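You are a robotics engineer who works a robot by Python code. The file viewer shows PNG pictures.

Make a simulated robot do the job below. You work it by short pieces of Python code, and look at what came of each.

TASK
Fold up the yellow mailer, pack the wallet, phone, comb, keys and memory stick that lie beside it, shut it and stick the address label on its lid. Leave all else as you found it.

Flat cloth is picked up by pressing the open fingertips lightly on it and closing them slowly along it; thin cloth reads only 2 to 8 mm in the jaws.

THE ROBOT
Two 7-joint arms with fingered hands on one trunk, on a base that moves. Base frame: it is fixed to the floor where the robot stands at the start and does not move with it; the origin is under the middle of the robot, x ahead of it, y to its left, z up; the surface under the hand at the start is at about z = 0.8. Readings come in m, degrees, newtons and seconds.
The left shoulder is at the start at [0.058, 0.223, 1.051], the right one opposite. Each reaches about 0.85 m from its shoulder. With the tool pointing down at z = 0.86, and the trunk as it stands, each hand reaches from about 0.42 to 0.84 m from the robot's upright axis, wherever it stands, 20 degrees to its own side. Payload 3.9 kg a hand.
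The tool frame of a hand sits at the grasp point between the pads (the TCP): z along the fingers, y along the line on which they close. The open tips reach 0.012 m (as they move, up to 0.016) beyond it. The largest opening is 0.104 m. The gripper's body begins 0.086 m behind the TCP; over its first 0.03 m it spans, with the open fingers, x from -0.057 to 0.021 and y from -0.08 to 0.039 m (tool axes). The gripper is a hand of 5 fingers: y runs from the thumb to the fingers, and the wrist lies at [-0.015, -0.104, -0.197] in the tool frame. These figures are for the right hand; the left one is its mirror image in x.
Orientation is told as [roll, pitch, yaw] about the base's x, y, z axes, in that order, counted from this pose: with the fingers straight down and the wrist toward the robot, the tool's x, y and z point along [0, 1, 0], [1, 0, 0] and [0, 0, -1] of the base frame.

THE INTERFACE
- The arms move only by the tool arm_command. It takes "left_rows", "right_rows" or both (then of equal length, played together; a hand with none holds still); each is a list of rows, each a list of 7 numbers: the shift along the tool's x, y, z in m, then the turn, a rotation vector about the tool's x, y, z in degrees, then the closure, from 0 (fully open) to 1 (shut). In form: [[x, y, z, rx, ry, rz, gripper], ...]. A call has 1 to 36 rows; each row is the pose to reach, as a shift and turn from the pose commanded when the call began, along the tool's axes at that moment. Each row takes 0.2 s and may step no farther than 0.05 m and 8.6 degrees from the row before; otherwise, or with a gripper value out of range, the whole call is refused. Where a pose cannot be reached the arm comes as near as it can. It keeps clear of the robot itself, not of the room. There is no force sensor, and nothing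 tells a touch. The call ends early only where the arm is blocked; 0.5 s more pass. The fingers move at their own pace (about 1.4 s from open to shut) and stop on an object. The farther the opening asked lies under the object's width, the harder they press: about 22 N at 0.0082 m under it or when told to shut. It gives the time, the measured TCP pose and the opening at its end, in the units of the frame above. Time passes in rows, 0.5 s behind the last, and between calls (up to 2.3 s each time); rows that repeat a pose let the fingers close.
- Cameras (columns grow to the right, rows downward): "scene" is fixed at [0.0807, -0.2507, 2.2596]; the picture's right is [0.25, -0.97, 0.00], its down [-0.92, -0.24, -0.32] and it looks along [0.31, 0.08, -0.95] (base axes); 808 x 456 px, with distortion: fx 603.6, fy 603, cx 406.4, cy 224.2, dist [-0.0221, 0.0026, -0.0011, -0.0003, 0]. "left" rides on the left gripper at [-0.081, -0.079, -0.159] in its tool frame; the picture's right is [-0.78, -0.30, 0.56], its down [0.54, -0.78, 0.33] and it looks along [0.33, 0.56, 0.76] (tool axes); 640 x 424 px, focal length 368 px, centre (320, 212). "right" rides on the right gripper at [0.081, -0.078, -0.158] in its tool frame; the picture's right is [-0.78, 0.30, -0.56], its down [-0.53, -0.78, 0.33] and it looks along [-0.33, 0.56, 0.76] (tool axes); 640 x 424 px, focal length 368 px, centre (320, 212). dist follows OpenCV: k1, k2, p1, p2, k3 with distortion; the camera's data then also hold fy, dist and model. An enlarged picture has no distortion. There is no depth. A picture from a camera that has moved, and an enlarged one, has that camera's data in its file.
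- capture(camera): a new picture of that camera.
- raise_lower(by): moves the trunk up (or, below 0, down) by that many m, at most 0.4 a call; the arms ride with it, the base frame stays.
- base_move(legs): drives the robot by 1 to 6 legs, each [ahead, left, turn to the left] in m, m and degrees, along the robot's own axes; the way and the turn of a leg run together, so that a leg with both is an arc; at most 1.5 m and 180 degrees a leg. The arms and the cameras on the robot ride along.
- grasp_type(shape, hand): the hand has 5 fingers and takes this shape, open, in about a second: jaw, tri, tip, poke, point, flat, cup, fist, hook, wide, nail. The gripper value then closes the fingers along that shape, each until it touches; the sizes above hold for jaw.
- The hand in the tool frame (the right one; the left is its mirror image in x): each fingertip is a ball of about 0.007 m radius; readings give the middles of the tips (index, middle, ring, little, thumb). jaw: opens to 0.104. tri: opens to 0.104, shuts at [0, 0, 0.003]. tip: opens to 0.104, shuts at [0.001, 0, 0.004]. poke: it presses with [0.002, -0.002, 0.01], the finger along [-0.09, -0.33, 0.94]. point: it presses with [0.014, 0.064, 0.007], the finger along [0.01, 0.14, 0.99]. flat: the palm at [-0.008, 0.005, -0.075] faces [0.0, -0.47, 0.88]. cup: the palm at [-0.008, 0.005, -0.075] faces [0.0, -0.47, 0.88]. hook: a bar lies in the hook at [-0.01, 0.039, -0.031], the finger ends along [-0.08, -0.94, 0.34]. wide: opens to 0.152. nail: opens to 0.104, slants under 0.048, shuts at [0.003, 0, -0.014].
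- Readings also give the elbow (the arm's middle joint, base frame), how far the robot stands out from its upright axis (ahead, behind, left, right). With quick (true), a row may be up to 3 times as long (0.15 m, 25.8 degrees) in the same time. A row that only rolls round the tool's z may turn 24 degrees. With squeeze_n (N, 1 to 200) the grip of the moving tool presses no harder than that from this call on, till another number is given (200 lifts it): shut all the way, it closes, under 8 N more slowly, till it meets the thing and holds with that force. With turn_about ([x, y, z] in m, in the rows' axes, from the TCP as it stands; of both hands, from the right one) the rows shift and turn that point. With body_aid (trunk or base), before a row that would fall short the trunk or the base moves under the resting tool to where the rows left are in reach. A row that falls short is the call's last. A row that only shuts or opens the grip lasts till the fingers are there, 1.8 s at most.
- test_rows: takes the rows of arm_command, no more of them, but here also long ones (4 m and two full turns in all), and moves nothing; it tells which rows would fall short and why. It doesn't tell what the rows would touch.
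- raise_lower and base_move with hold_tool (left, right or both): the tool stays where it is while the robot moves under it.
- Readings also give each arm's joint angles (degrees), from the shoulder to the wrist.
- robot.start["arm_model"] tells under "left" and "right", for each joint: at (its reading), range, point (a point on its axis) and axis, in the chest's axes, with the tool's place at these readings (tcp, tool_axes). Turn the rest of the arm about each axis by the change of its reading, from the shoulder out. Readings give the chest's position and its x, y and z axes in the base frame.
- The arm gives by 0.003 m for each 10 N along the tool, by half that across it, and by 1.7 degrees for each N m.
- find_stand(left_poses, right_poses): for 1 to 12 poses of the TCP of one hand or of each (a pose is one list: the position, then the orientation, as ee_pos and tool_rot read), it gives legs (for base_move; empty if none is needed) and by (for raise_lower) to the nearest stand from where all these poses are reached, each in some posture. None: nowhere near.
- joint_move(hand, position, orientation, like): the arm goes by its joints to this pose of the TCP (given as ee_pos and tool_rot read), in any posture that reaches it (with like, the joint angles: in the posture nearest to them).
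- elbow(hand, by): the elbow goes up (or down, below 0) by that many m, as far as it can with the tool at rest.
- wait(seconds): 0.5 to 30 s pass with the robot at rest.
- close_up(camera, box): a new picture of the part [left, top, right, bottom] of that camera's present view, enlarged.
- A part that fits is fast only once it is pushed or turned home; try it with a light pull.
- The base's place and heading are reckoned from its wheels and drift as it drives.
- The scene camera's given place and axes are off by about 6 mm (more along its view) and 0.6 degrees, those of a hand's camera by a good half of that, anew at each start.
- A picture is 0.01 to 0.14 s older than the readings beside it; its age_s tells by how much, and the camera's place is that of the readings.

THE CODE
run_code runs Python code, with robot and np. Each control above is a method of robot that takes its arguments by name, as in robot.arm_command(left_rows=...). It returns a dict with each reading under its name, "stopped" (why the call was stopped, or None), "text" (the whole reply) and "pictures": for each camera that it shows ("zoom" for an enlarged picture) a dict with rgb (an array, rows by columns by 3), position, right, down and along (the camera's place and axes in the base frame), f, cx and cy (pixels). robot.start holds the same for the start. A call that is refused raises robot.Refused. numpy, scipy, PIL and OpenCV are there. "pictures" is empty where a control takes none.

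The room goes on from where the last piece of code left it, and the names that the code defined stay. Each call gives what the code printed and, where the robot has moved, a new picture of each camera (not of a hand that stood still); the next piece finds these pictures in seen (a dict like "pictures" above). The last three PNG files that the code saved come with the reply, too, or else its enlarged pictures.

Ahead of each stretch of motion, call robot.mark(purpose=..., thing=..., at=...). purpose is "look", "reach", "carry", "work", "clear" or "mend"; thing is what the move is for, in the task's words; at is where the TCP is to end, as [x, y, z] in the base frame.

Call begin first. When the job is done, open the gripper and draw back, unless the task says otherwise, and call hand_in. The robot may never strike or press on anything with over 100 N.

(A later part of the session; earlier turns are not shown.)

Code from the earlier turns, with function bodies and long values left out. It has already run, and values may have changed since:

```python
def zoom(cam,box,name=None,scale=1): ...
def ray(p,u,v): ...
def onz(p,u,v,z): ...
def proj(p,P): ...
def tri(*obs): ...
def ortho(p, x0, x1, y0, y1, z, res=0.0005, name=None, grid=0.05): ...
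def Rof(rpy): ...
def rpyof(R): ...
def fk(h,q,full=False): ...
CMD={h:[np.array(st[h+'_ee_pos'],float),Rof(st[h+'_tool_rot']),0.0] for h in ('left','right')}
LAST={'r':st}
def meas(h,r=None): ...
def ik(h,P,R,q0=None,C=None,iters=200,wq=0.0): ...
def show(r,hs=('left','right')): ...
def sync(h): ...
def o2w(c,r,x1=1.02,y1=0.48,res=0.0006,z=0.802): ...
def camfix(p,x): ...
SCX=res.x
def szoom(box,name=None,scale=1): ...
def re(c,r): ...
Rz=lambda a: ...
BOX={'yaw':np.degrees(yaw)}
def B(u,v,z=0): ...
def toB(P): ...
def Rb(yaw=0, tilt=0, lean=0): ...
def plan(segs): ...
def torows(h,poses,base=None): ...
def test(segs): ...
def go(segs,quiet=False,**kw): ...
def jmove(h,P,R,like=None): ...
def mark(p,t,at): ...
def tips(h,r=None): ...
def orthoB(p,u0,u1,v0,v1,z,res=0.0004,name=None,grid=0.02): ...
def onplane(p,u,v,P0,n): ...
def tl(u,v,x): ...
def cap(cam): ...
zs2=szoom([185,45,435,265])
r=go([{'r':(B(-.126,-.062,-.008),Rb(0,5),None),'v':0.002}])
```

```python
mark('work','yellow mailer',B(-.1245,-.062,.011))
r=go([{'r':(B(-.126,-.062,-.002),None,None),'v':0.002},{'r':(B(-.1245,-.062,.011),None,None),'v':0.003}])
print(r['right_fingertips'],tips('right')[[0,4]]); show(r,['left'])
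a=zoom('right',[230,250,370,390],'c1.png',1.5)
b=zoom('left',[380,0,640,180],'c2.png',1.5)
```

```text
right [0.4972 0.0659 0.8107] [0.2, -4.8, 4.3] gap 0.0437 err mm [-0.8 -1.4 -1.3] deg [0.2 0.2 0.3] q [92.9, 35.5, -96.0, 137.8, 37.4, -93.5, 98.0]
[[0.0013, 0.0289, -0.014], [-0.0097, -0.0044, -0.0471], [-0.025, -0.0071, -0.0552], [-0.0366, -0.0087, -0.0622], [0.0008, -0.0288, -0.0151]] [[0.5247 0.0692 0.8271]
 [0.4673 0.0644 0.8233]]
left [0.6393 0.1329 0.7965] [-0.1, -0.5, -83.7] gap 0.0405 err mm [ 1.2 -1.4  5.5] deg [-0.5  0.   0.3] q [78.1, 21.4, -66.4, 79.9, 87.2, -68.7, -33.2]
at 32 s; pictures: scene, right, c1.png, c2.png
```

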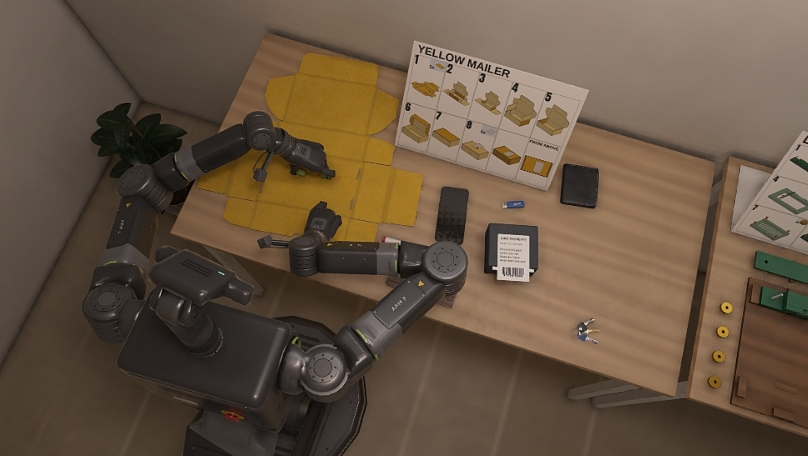

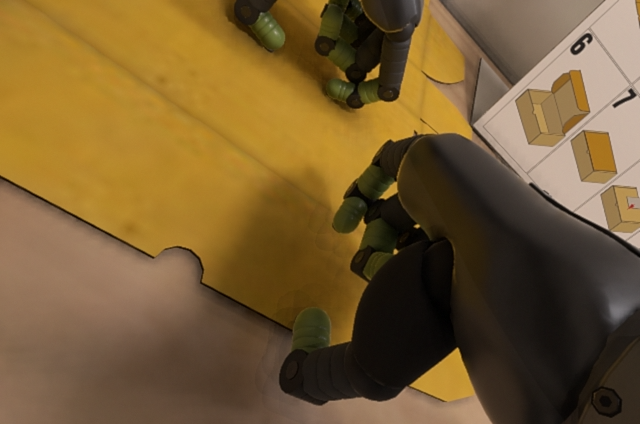

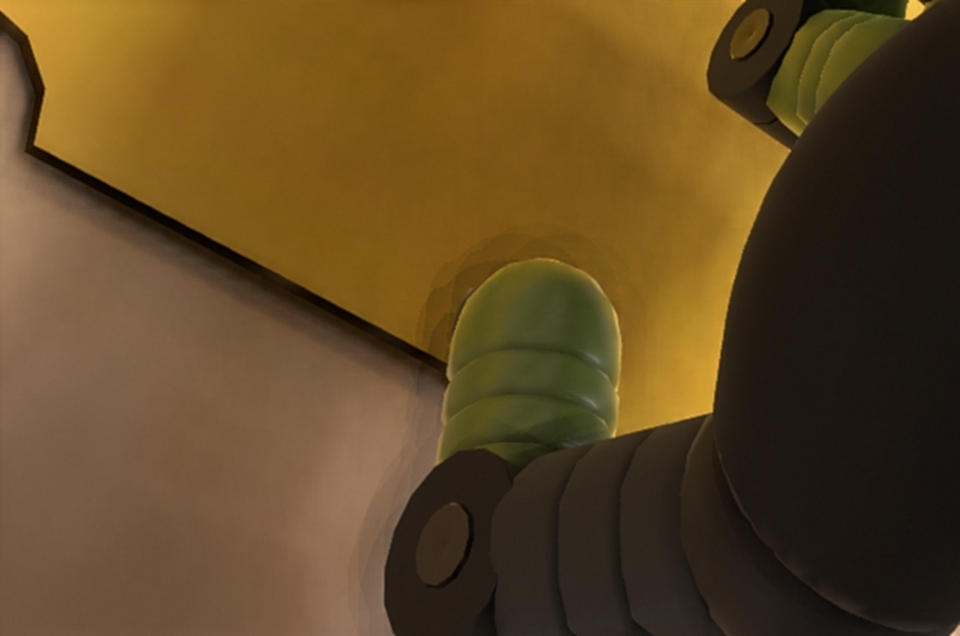

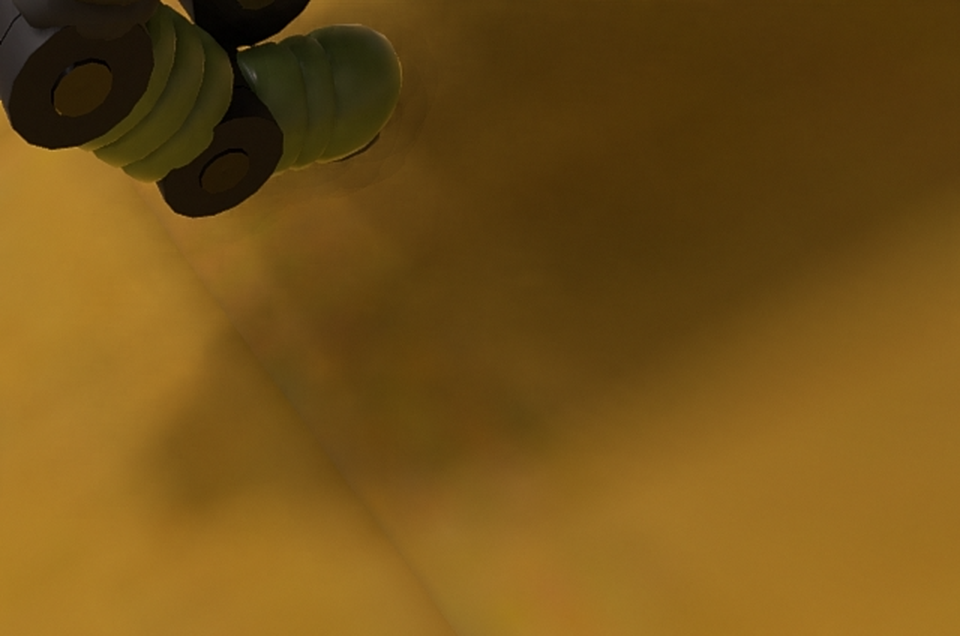

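```python
a=zoom('right',[230,0,420,120],'c1.png',2)
b=zoom('left',[220,170,400,420],'c2.png',2)
orthoB(cap('right'),-0.22,0.12,-0.2,0.16,0.0005,0.0004,'o1.png');
print(proj(a,tips('left')[[0,4]])*2,proj(b,tips('left')[[0,4]])*2)
```

```text
[[717.9616 619.3721]
 [308.406  293.3645]] [[588.2514 201.3082]
 [697.5873 521.4599]]
at 32 s; pictures: c1.png, c2.png, o1.png
```

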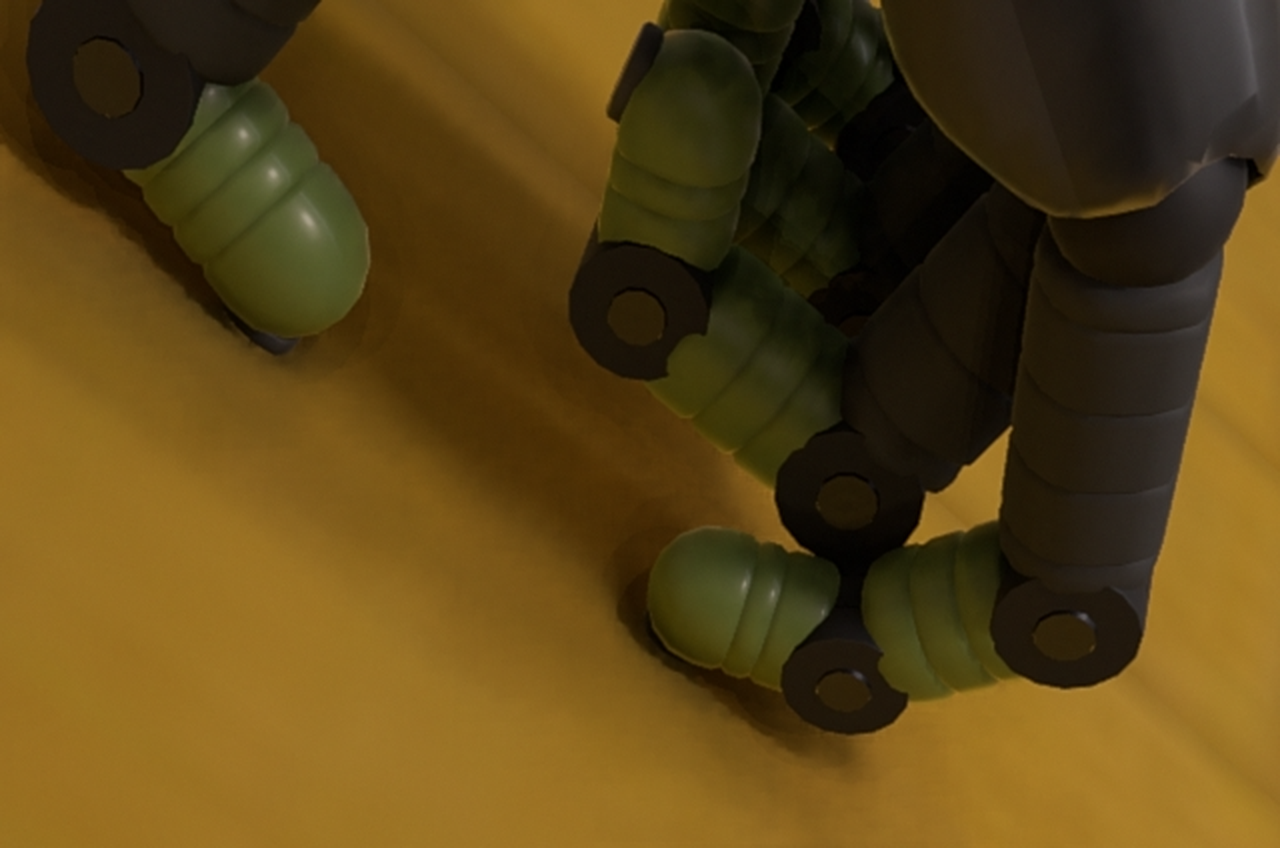

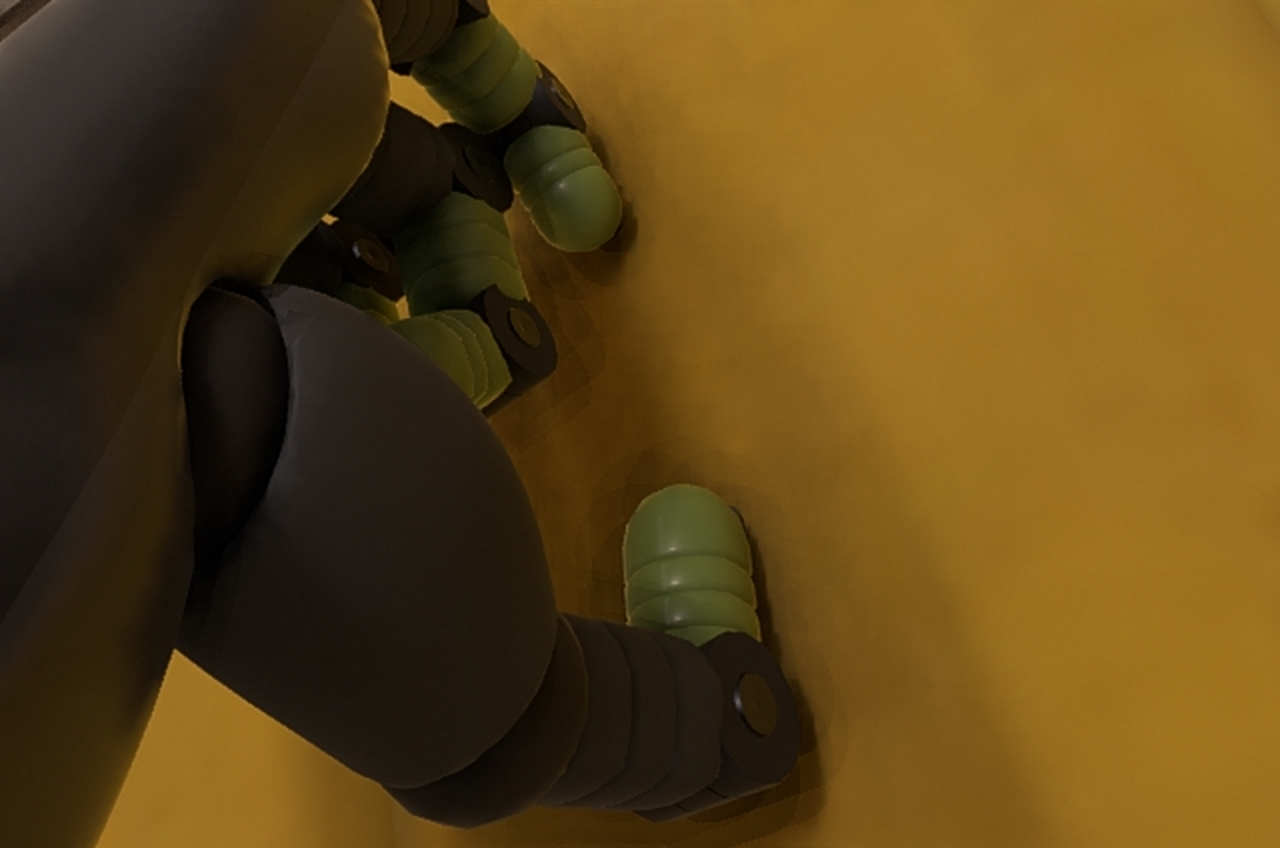

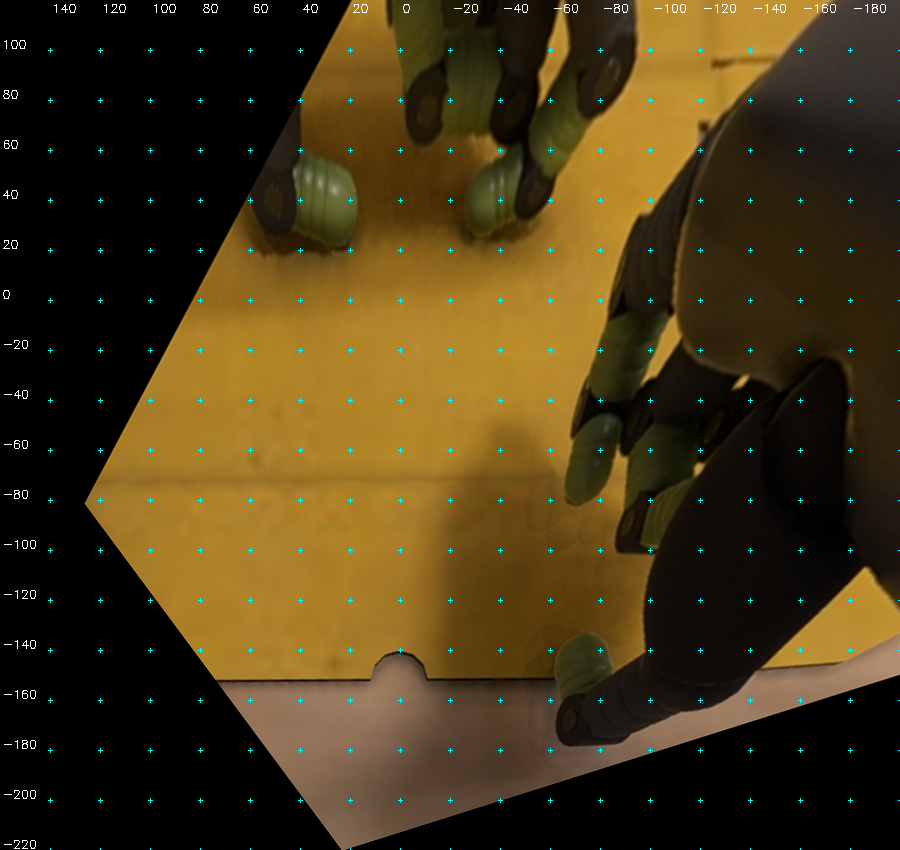

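```python
p,R=meas('left')
def T2(pa,pb):
    X,e=tri((a,pa[0]/2,pa[1]/2),(b,pb[0]/2,pb[1]/2)); return (R.T@(X-p)*1000).round(1),e,X[2].round(4)
print('thumb ball',T2((288,255),(687,548)))
print('thumb joint',T2((108,77),(756,704)))
print('thumb nail corner',T2((283,350),(738,509)))
print('index ball',T2((712,595),(578,207)))
print('index joint',T2((843,690),(562,95)))
print('mid dip',T2((636,316),(524,324)))
print(LAST['r']['left_fingertips'])
```

```text
thumb ball (array([ -0.1, -31.1, -16.1]), [0.0004, 0.0004], np.float64(0.8123))
thumb joint (array([ -6.5, -53.3, -22.9]), [0.0004, 0.0004], np.float64(0.819))
thumb nail corner (array([ -5.8, -27.1, -10.3]), [0.0002, 0.0002], np.float64(0.8066))
index ball (array([  0.2,  24.6, -16. ]), [0.0005, 0.0005], np.float64(0.8127))
index joint (array([ -6. ,  40.8, -21. ]), [0.0006, 0.0006], np.float64(0.8179))
mid dip (array([  3.2,   0.2, -34. ]), [0.0007, 0.0007], np.float64(0.8305))
[[-0.0004, 0.0265, -0.014], [0.009, -0.0036, -0.0466], [0.0256, -0.0076, -0.0551], [0.0358, -0.0076, -0.0619], [-0.002, -0.0278, -0.015]]
at 32 s; pictures: none, as the robot has not moved
```

```python
c=zoom('right',[230,250,370,390])
p,R=meas('right'); print(c['f'])
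o,d=ray(c,530/1.5,357/1.5)
ball=p+R@np.array([0.0012,-0.031,-0.0164]); ballc=o+d*np.linalg.norm(ball-o)
print(toB(ballc),toB(ball))
for dz in (0.006,0.007,0.008):
    print(dz,[ (toB(onz(c,u/1.5,v/1.5,ballc[2]-dz))-toB(ballc)).round(4) for u,v in ((470,285),(620,368))])
a=zoom('right',[330,0,400,40],'c1.png',2)
a=zoom('right',[255,25,315,75],'c2.png',2)
```

```text
1114.4
[-0.1555 -0.0594  0.0227] [-0.1577 -0.0623  0.0235]
0.006 [array([ 0.0063,  0.0056, -0.006 ]), array([ 0.0064, -0.0142, -0.006 ])]
0.007 [array([ 0.0068,  0.0051, -0.007 ]), array([ 0.0069, -0.0148, -0.007 ])]
0.008 [array([ 0.0072,  0.0046, -0.008 ]), array([ 0.0073, -0.0155, -0.008 ])]
at 32 s; pictures: c1.png, c2.png
```

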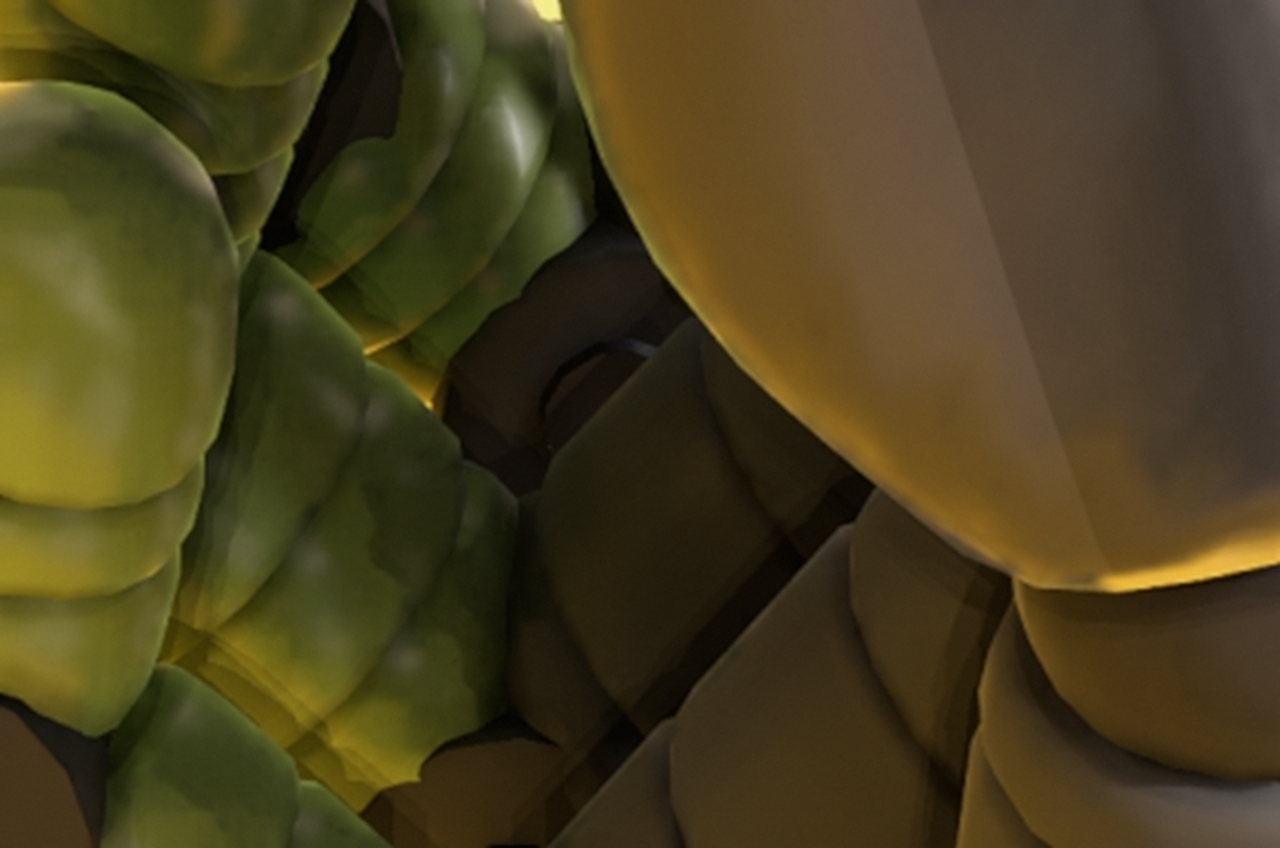

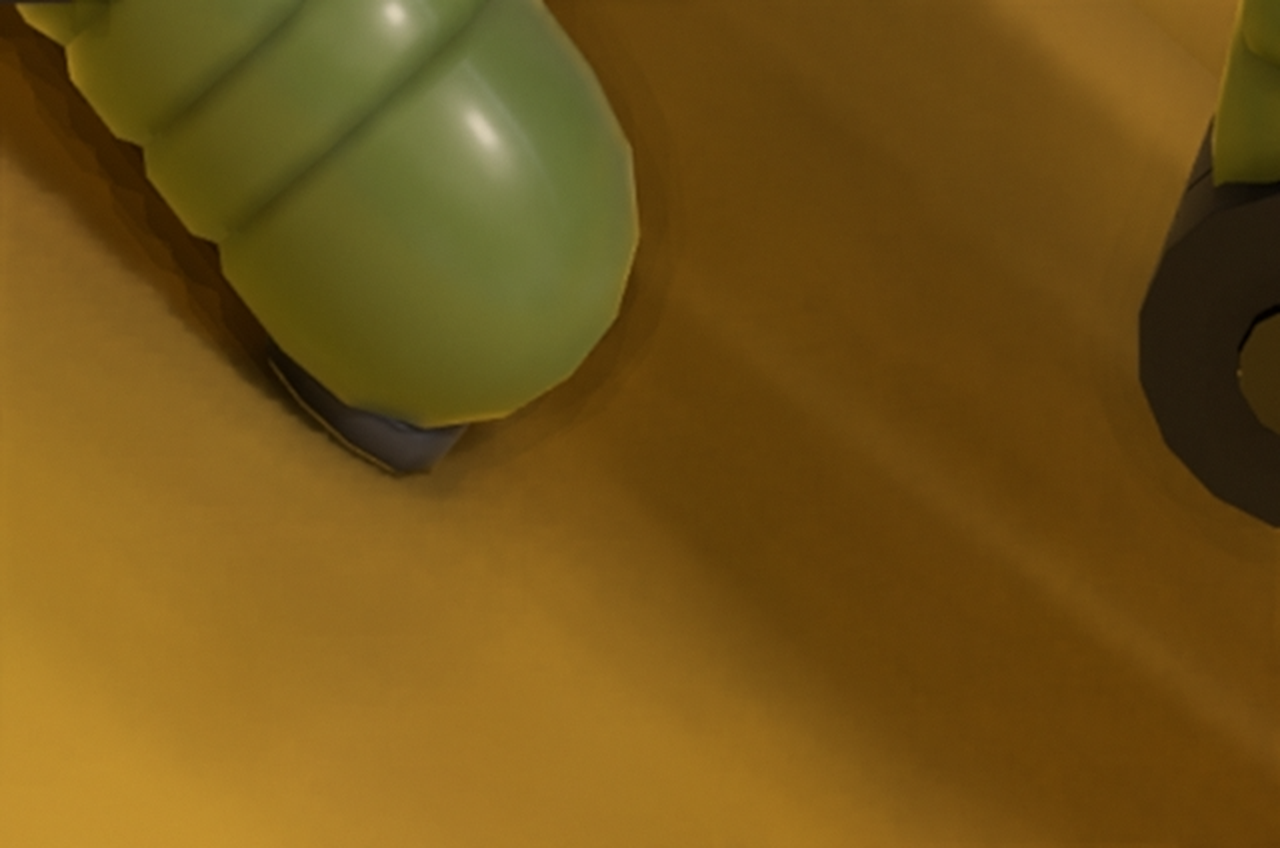

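```python
BOX['c']=B(0.006,0.0,0); BOX['yaw']+=0.1
print(toB(CMD['right'][0]),toB(CMD['left'][0]))
mark('mend','yellow mailer',B(-.133,-.04,-.003))
r=go([{'r':(B(-.133,-.045,.006),Rb(0,4),0.47),'n':3},{'r':(B(-.133,-.04,0.0),None,None),'n':2}])
print(r['right_fingertips'],toB(tips('right')[0]),toB(tips('right')[4]))
a=zoom('right',[230,270,370,410],'c1.png',1.5)
b=zoom('left',[440,0,640,140],'c2.png',1.5)
```

```text
[-0.1306 -0.0618  0.011 ] [ 0.014 -0.005 -0.01 ]
right [0.4946 0.0888 0.8013] [0.0, -4.1, 4.2] gap 0.0546 err mm [ 0.5 -0.   0.3] deg [ 0.  -0.1  0.1] q [91.3, 30.2, -96.1, 135.3, 37.2, -95.8, 99.8]
[[0.0, 0.035, -0.0091], [-0.0097, -0.0044, -0.0471], [-0.025, -0.0071, -0.0552], [-0.0366, -0.0087, -0.0622], [-0.0011, -0.0353, -0.0099]] [-0.0982 -0.04    0.0119] [-0.1684 -0.0412  0.0077]
at 34 s; pictures: scene, right, c1.png, c2.png
```

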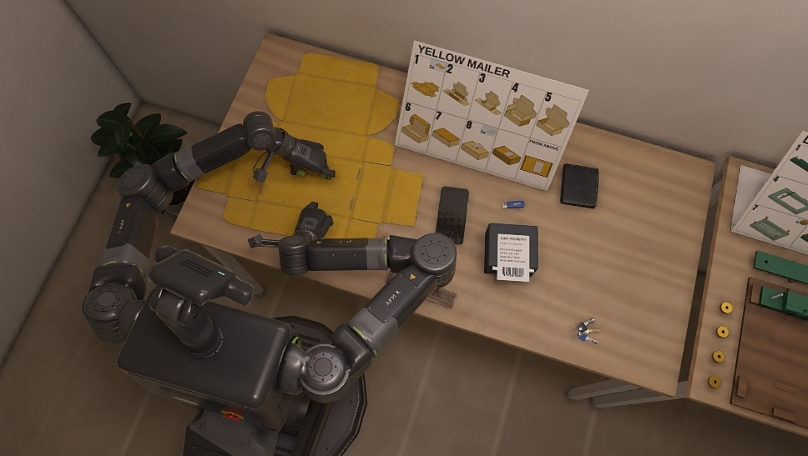

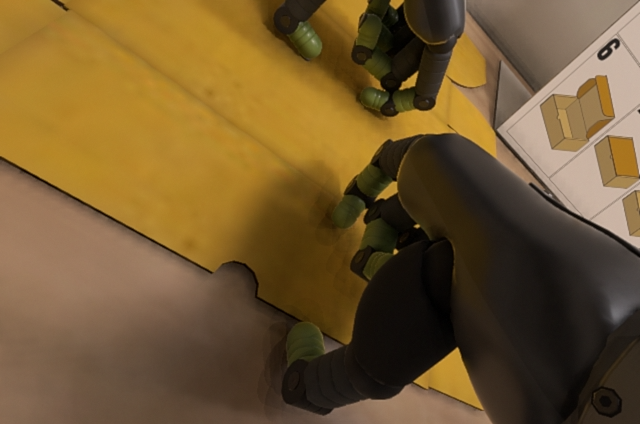

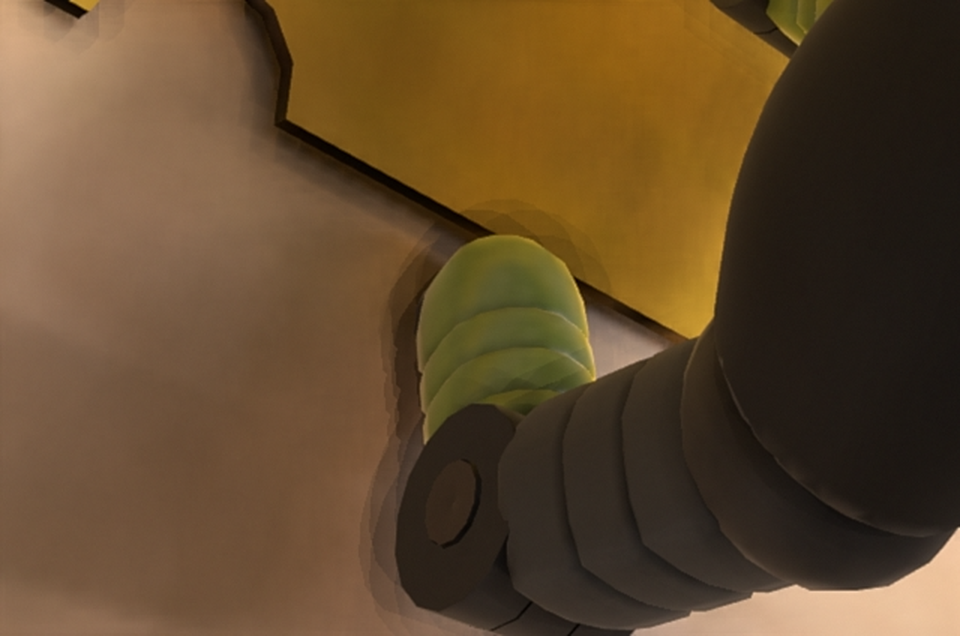

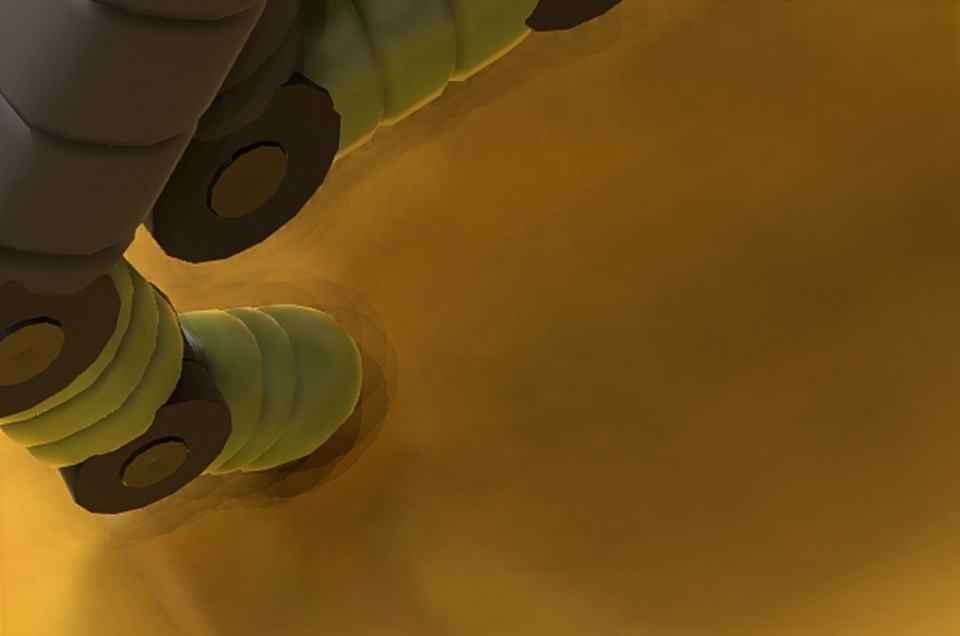

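```python
mark('work','yellow mailer',B(-.124,-.04,-.002))
r=go([{'r':(B(-.132,-.04,-.002),None,None),'n':1},{'r':(B(-.124,-.04,-.002),None,None),'v':0.002}])
print(r['right_fingertips'],toB(tips('right')[0]),toB(tips('right')[4]))
a=zoom('right',[230,270,370,410],'c1.png',1.5)
b=zoom('right',[150,200,330,340],'c2.png',1.5)
```

```text
right [0.5007 0.0902 0.8013] [0.1, -3.8, 4.4] gap 0.0546 err mm [-2.3  0.7  2.3] deg [0.1 0.2 0.3] q [92.4, 30.4, -96.5, 134.0, 38.3, -94.1, 99.3]
[[0.0, 0.035, -0.0091], [-0.0097, -0.0044, -0.0471], [-0.025, -0.0071, -0.0552], [-0.0366, -0.0087, -0.0622], [0.0002, -0.0362, -0.01]] [-0.0919 -0.0389  0.0117] [-0.1631 -0.0391  0.0079]
at 35 s; pictures: scene, right, c1.png, c2.png
```

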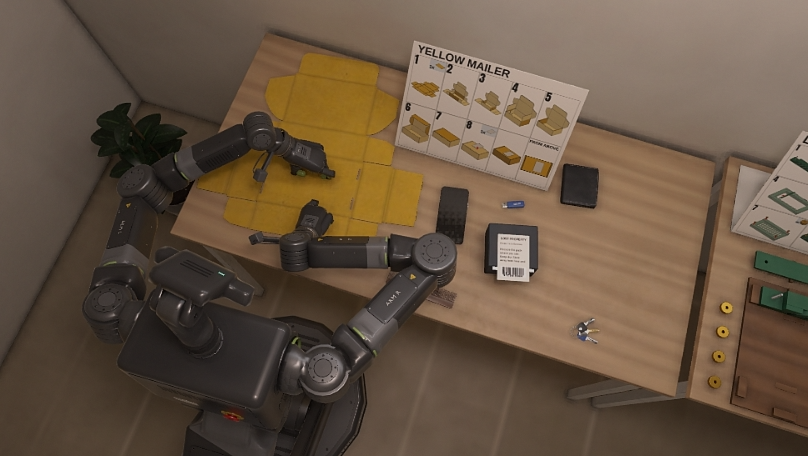

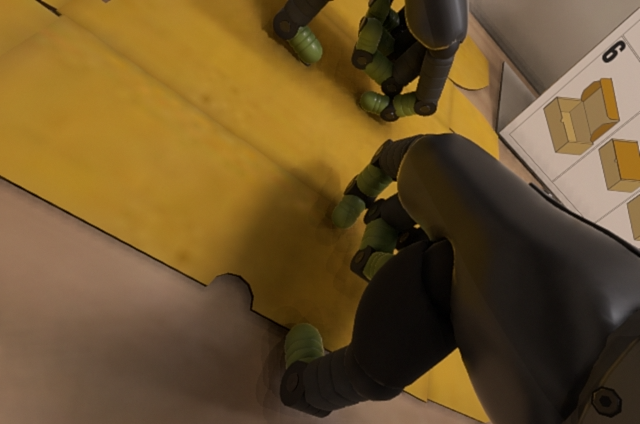

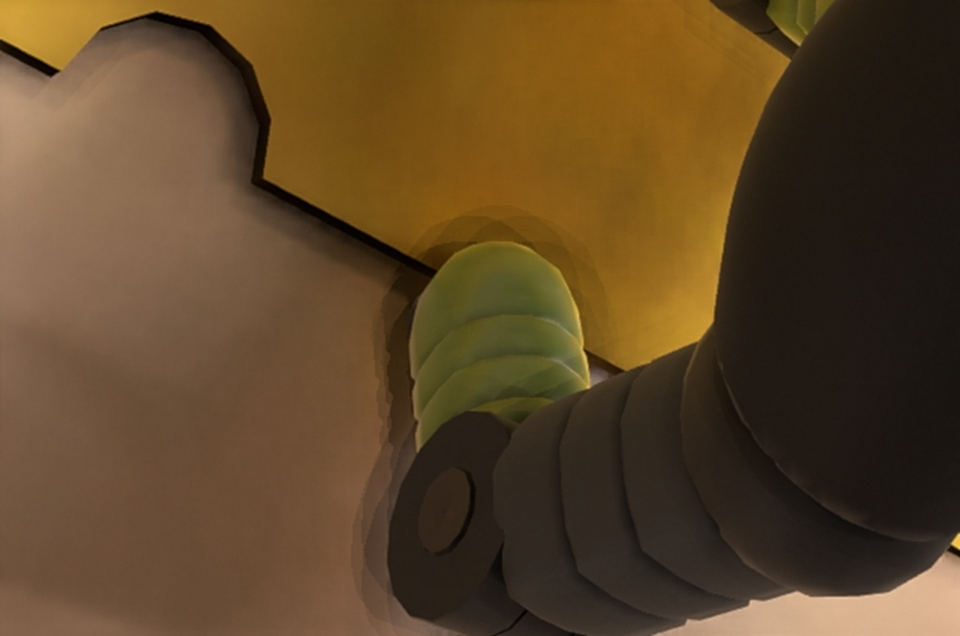

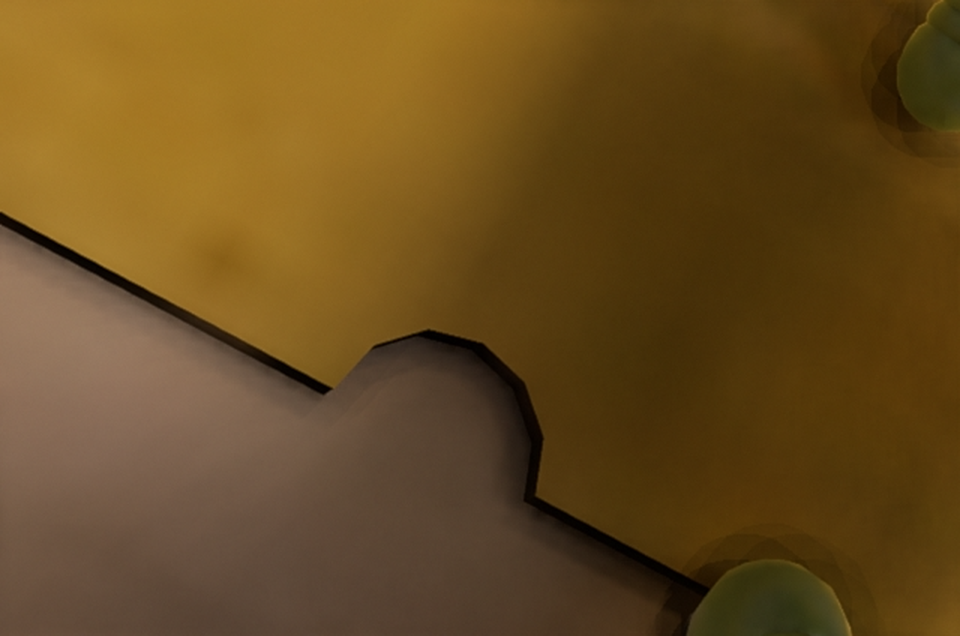

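```python
mark('work','yellow mailer',B(-.122,-.04,.012))
r=go([{'r':(B(-.1235,-.04,.004),None,None),'v':0.002},{'r':(B(-.122,-.04,.012),None,None),'v':0.003}])
print(r['right_fingertips'],toB(tips('right')[0]),toB(tips('right')[4]))
a=zoom('right',[230,270,370,410],'c1.png',1.5)
```

```text
right [0.505  0.0903 0.812 ] [0.0, -4.2, 4.2] gap 0.0547 err mm [-0.   0.7 -1. ] deg [ 0.  -0.2  0.1] q [93.5, 30.4, -95.0, 134.0, 39.8, -94.6, 98.5]
[[0.0, 0.035, -0.0091], [-0.0097, -0.0044, -0.0471], [-0.025, -0.0071, -0.0552], [-0.0366, -0.0087, -0.0622], [0.0001, -0.0337, -0.011]] [-0.0877 -0.0393  0.0226] [-0.1564 -0.0392  0.0195]
at 37 s; pictures: scene, right, c1.png
```

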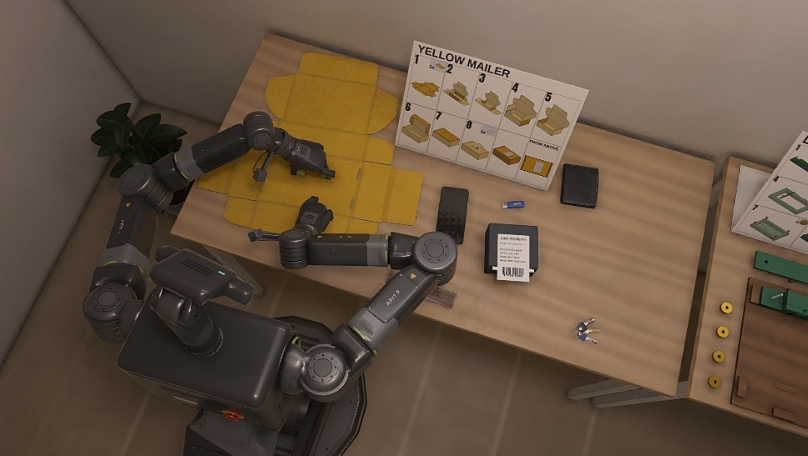

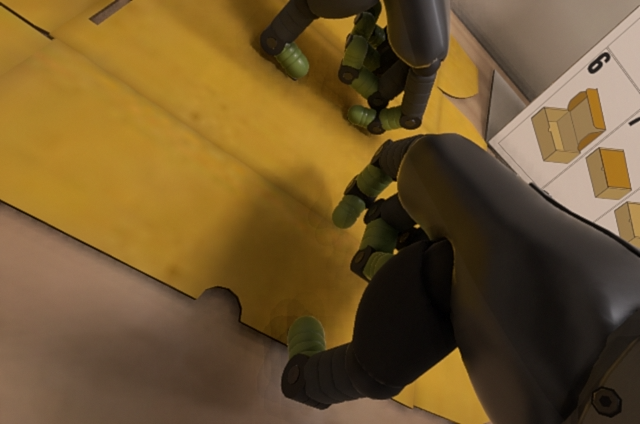

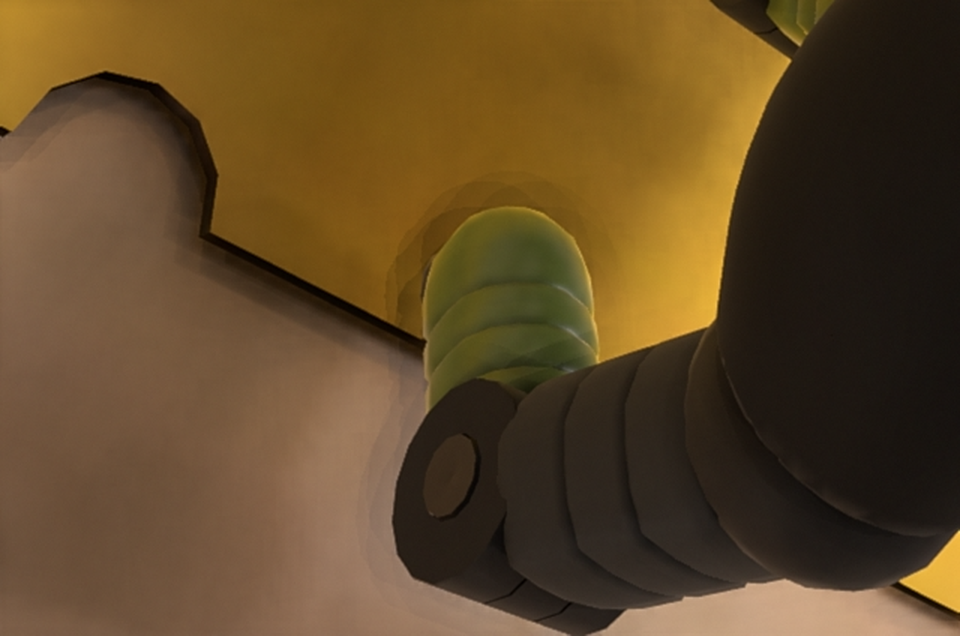

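```python
s=szoom([150,20,450,300])
ortho(s,0.33,1.05,-0.25,0.6,0.80,0.0008,'o1.png')
a=szoom([80,90,230,240],'c1.png',1.5)
print(BOX)
```

```text
{'yaw': np.float64(4.1463403973420645), 'c': array([0.6238, 0.1383, 0.801 ])}
at 37 s; pictures: o1.png, c1.png
```

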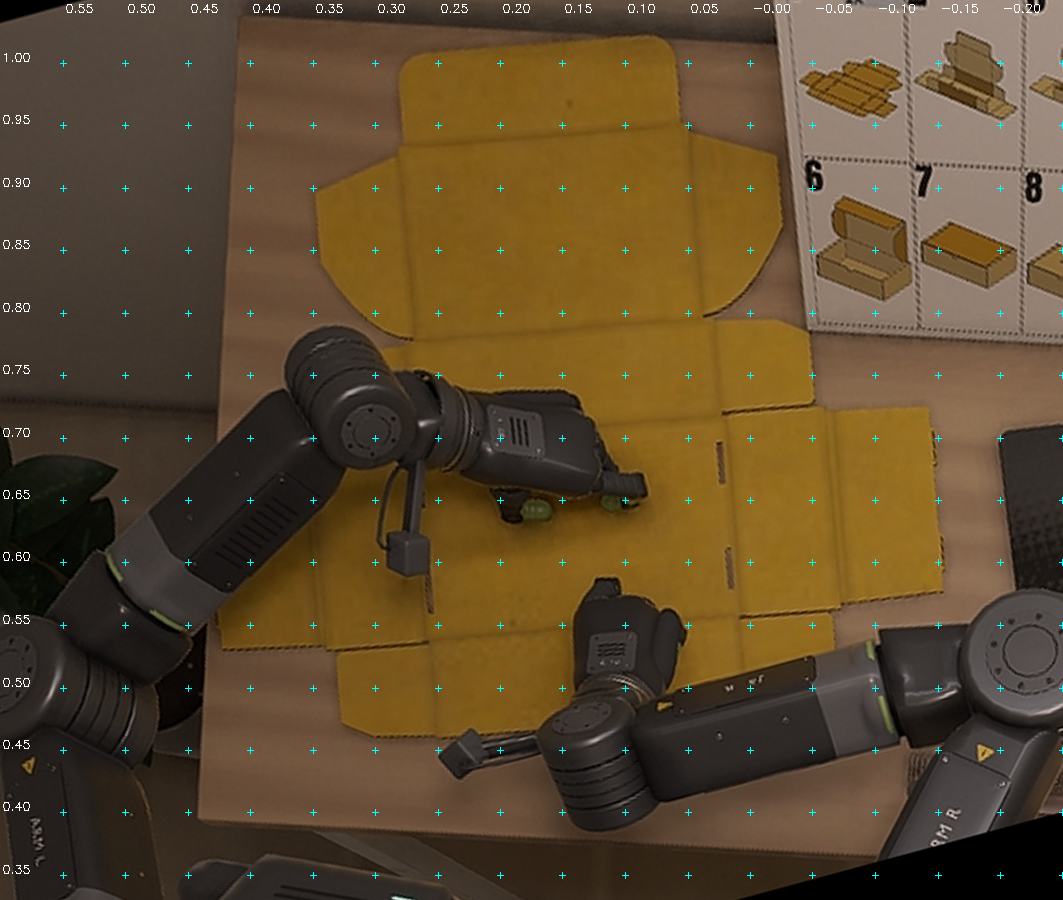

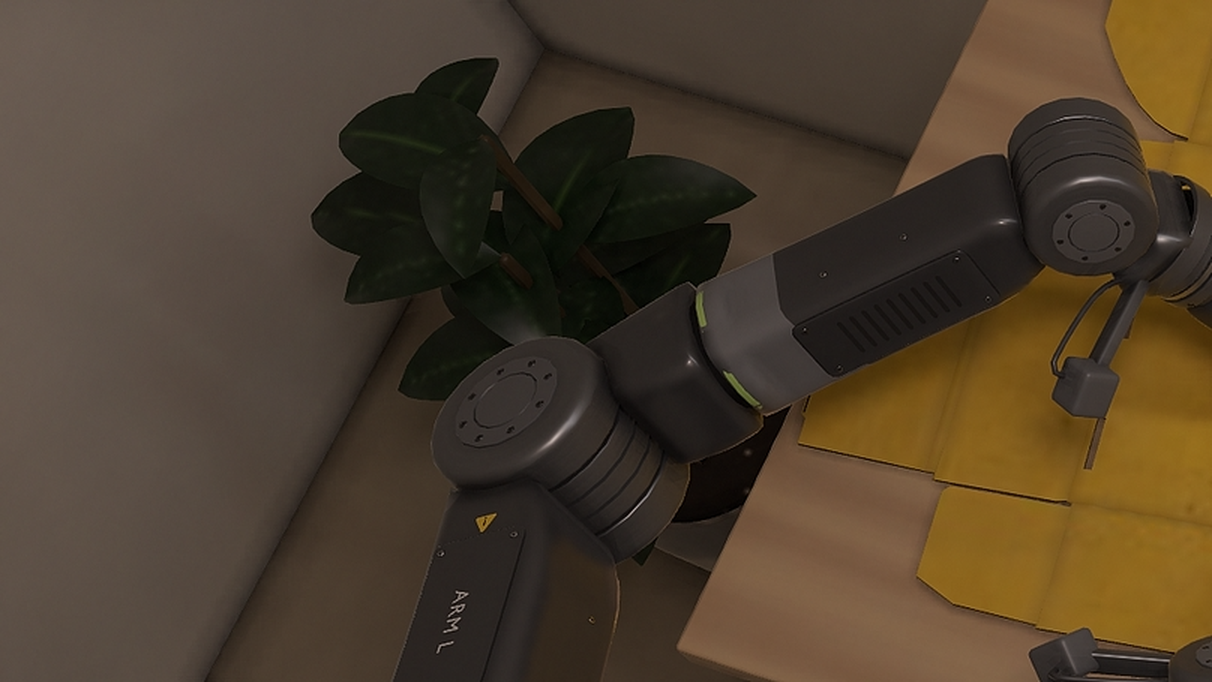

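```python
pl=CMD['left'][0].copy(); pl[2]=0.7932
mark('carry','yellow mailer',pl+[0,0.085,0])
segs=[{'l':(pl,None,None),'r':(np.array([0.50,0.07,0.85]),None,None),'n':2},{'l':(pl+[0,0.085,0],None,None),'r':(np.array([0.505,0.07,0.88]),Rb(0,8),0.58),'v':0.012}]
r=go(segs)
s=szoom([150,20,450,300])
ortho(s,0.33,1.05,-0.25,0.6,0.80,0.0008,'o1.png');
```

```text
left [0.6369 0.2188 0.7964] [-0.1, -0.4, -83.8] gap 0.0398 err mm [-1.2 -0.5  3.2] deg [-0.4  0.1  0.2] q [76.3, 32.7, -63.5, 84.6, 92.3, -71.2, -39.9]
right [0.5028 0.0705 0.8806] [0.0, -8.0, 4.3] gap 0.0409 err mm [-2.2  0.5  0.6] deg [ 0.  -0.   0.2] q [100.9, 34.5, -88.2, 139.3, 47.9, -97.9, 96.6]
at 39 s; pictures: scene, right, left, o1.png
```

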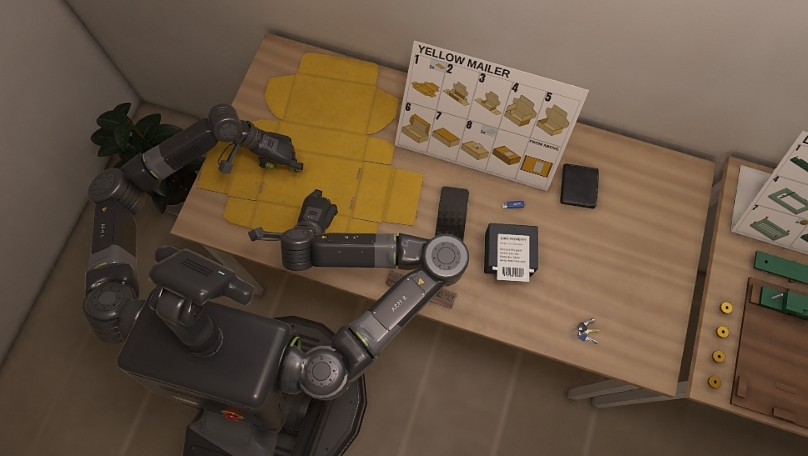

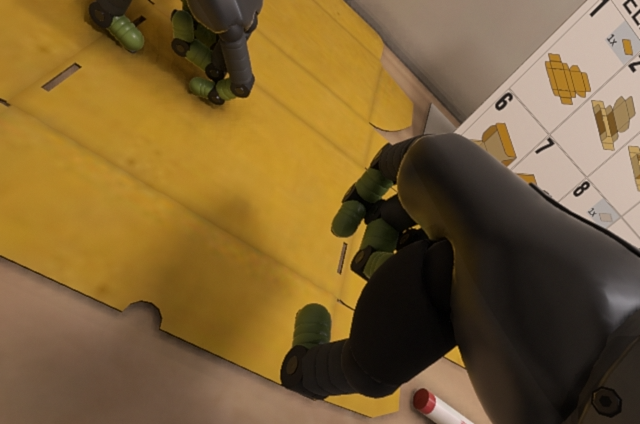

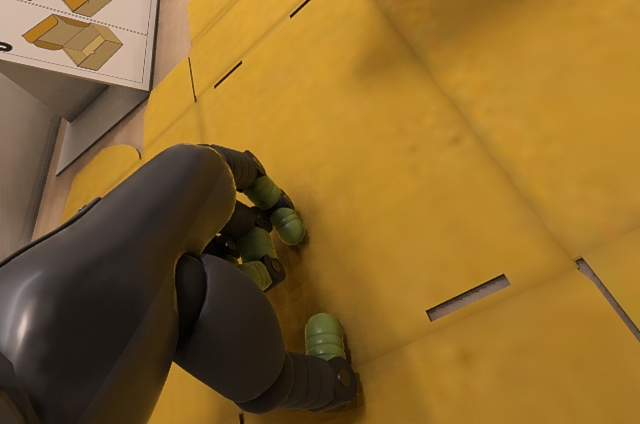

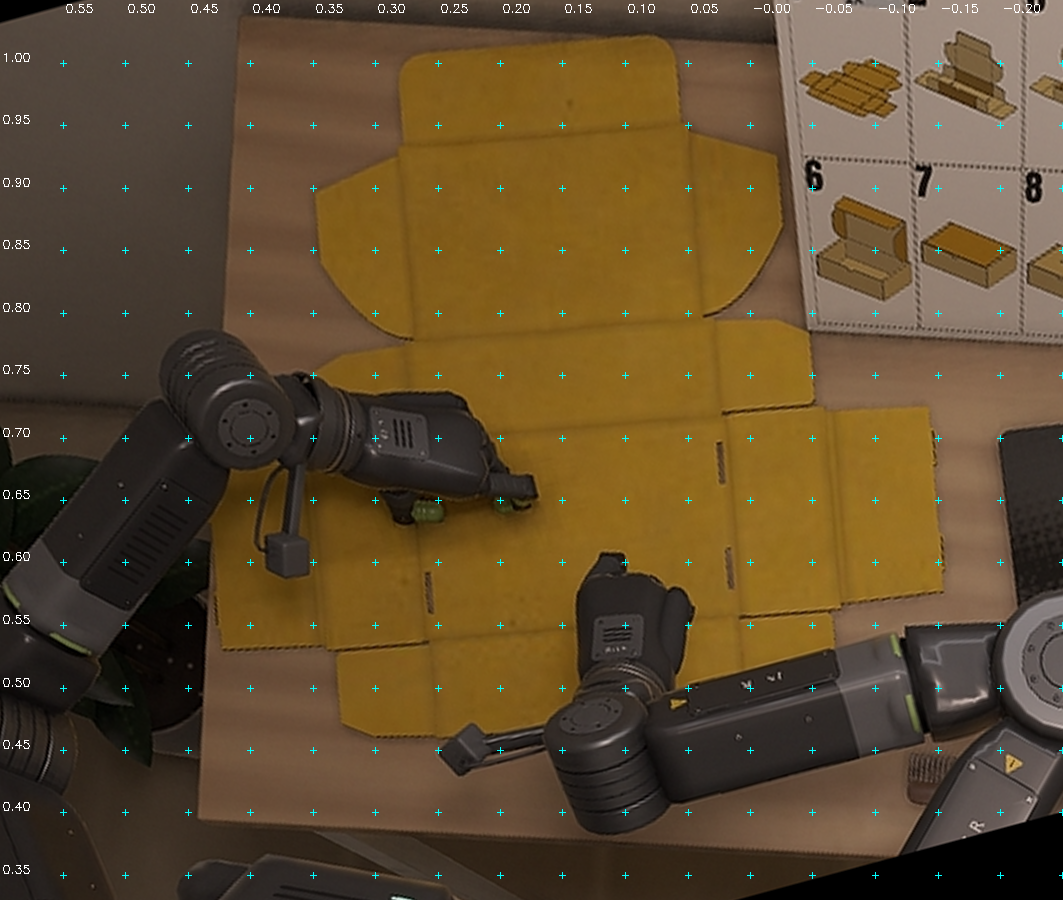

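```python
mark('mend','yellow mailer',B(.015,0.0,.012))
r=go([{'l':(B(.015,0.05,.02),None,0.62),'v':0.02},{'l':(B(.015,0.0,.03),None,0.45)}],quiet=True)
r=robot.grasp_type(shape='jaw',hand='left'); CMD['left'][2]=0; show(r,['left'])
r=go([{'l':(B(.015,0.0,.021),None,0.35),'n':3}])
print(r['left_fingertips'],tips('left'))
a=zoom('right',[150,0,370,150],'c1.png',1.5)
```

```text
left [0.6382 0.1382 0.8312] [-0.3, 0.0, -83.8] gap 0.0969 err mm [-0.6 -1.2  0.2] deg [-0.   0.3  0.2] q [81.7, 22.3, -65.6, 81.2, 89.5, -71.9, -31.3]
left [0.6375 0.1398 0.8235] [-0.3, 0.0, -83.8] gap 0.0717 err mm [-1.3  0.4  1.5] deg [-0.   0.3  0.2] q [81.0, 22.3, -65.8, 81.2, 89.0, -71.3, -31.5]
[[-0.0061, 0.0432, 0.0042], [0.0104, 0.0417, 0.0042], [0.0271, 0.0415, -0.0002], [0.0432, 0.0421, -0.0122], [0.0004, -0.0421, 0.0028]] [[0.6361 0.0962 0.8193]
 [0.6523 0.0995 0.8192]
 [0.6689 0.1015 0.8236]
 [0.6851 0.1026 0.8355]
 [0.6333 0.1817 0.8207]]
at 43 s; pictures: scene, left, c1.png
```

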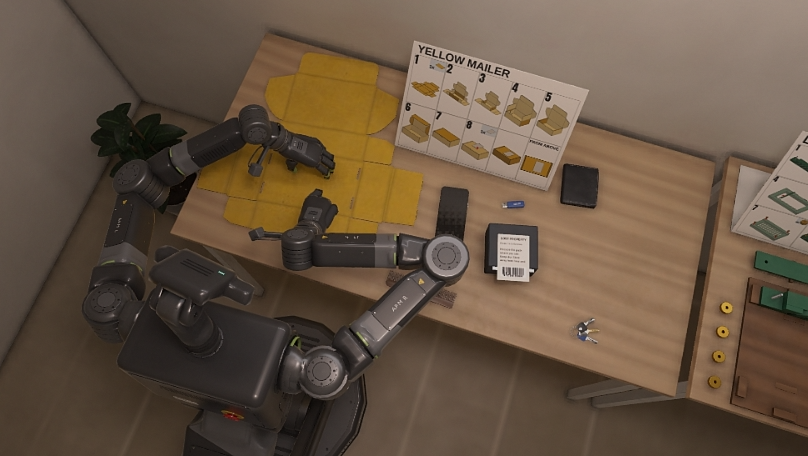

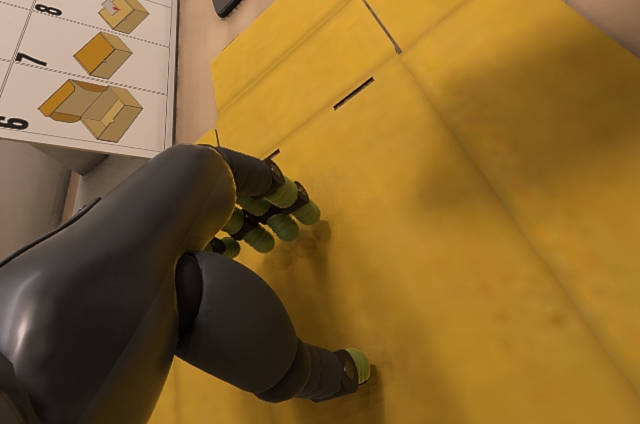

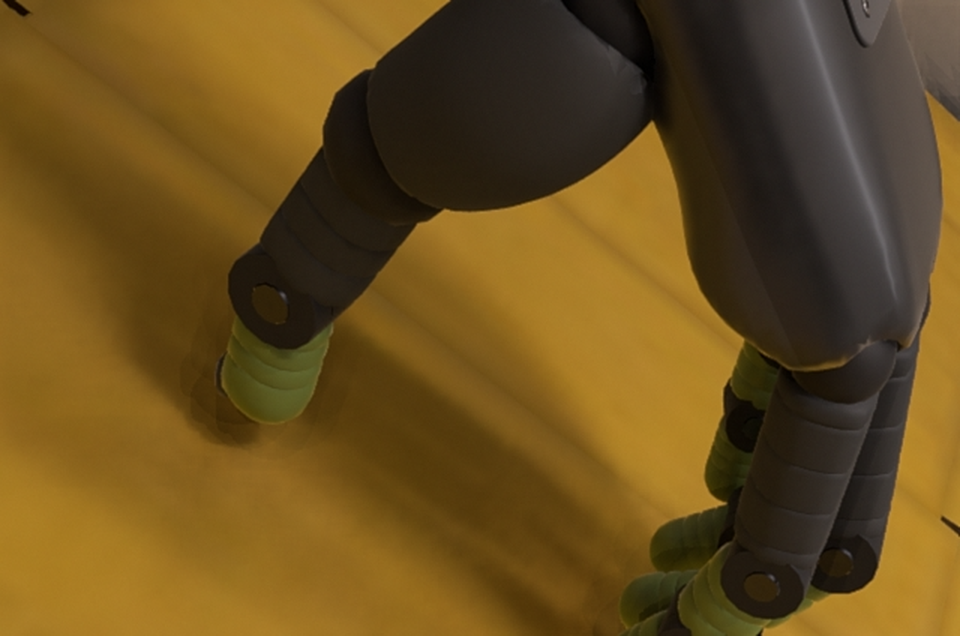

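```python
pl=B(.015,0.0,.0085)
mark('carry','yellow mailer',pl+[0,0.04,0])
r=go([{'l':(pl,None,None),'v':0.006},{'l':(pl+[0,0.04,0],None,None),'v':0.008}])
print(r['left_fingertips'],tips('left'))
s=szoom([150,20,450,300])
ortho(s,0.33,1.05,-0.25,0.6,0.80,0.0008,'o1.png');
```

```text
left [0.6393 0.1773 0.8139] [-0.1, -0.1, -83.8] gap 0.0622 err mm [ 0.5 -2.1  4.4] deg [-0.1  0.1  0.2] q [78.8, 27.1, -64.2, 82.8, 90.2, -71.9, -35.4]
[[-0.0066, 0.0409, 0.0041], [0.0112, 0.0401, 0.0042], [0.0271, 0.0415, -0.0002], [0.0422, 0.0426, -0.0116], [-0.0002, -0.0347, 0.0032]] [[0.6371 0.1359 0.8099]
 [0.6548 0.1386 0.8098]
 [0.6707 0.139  0.8141]
 [0.6859 0.1395 0.8255]
 [0.6353 0.2118 0.8106]]
at 45 s; pictures: scene, left, o1.png
```

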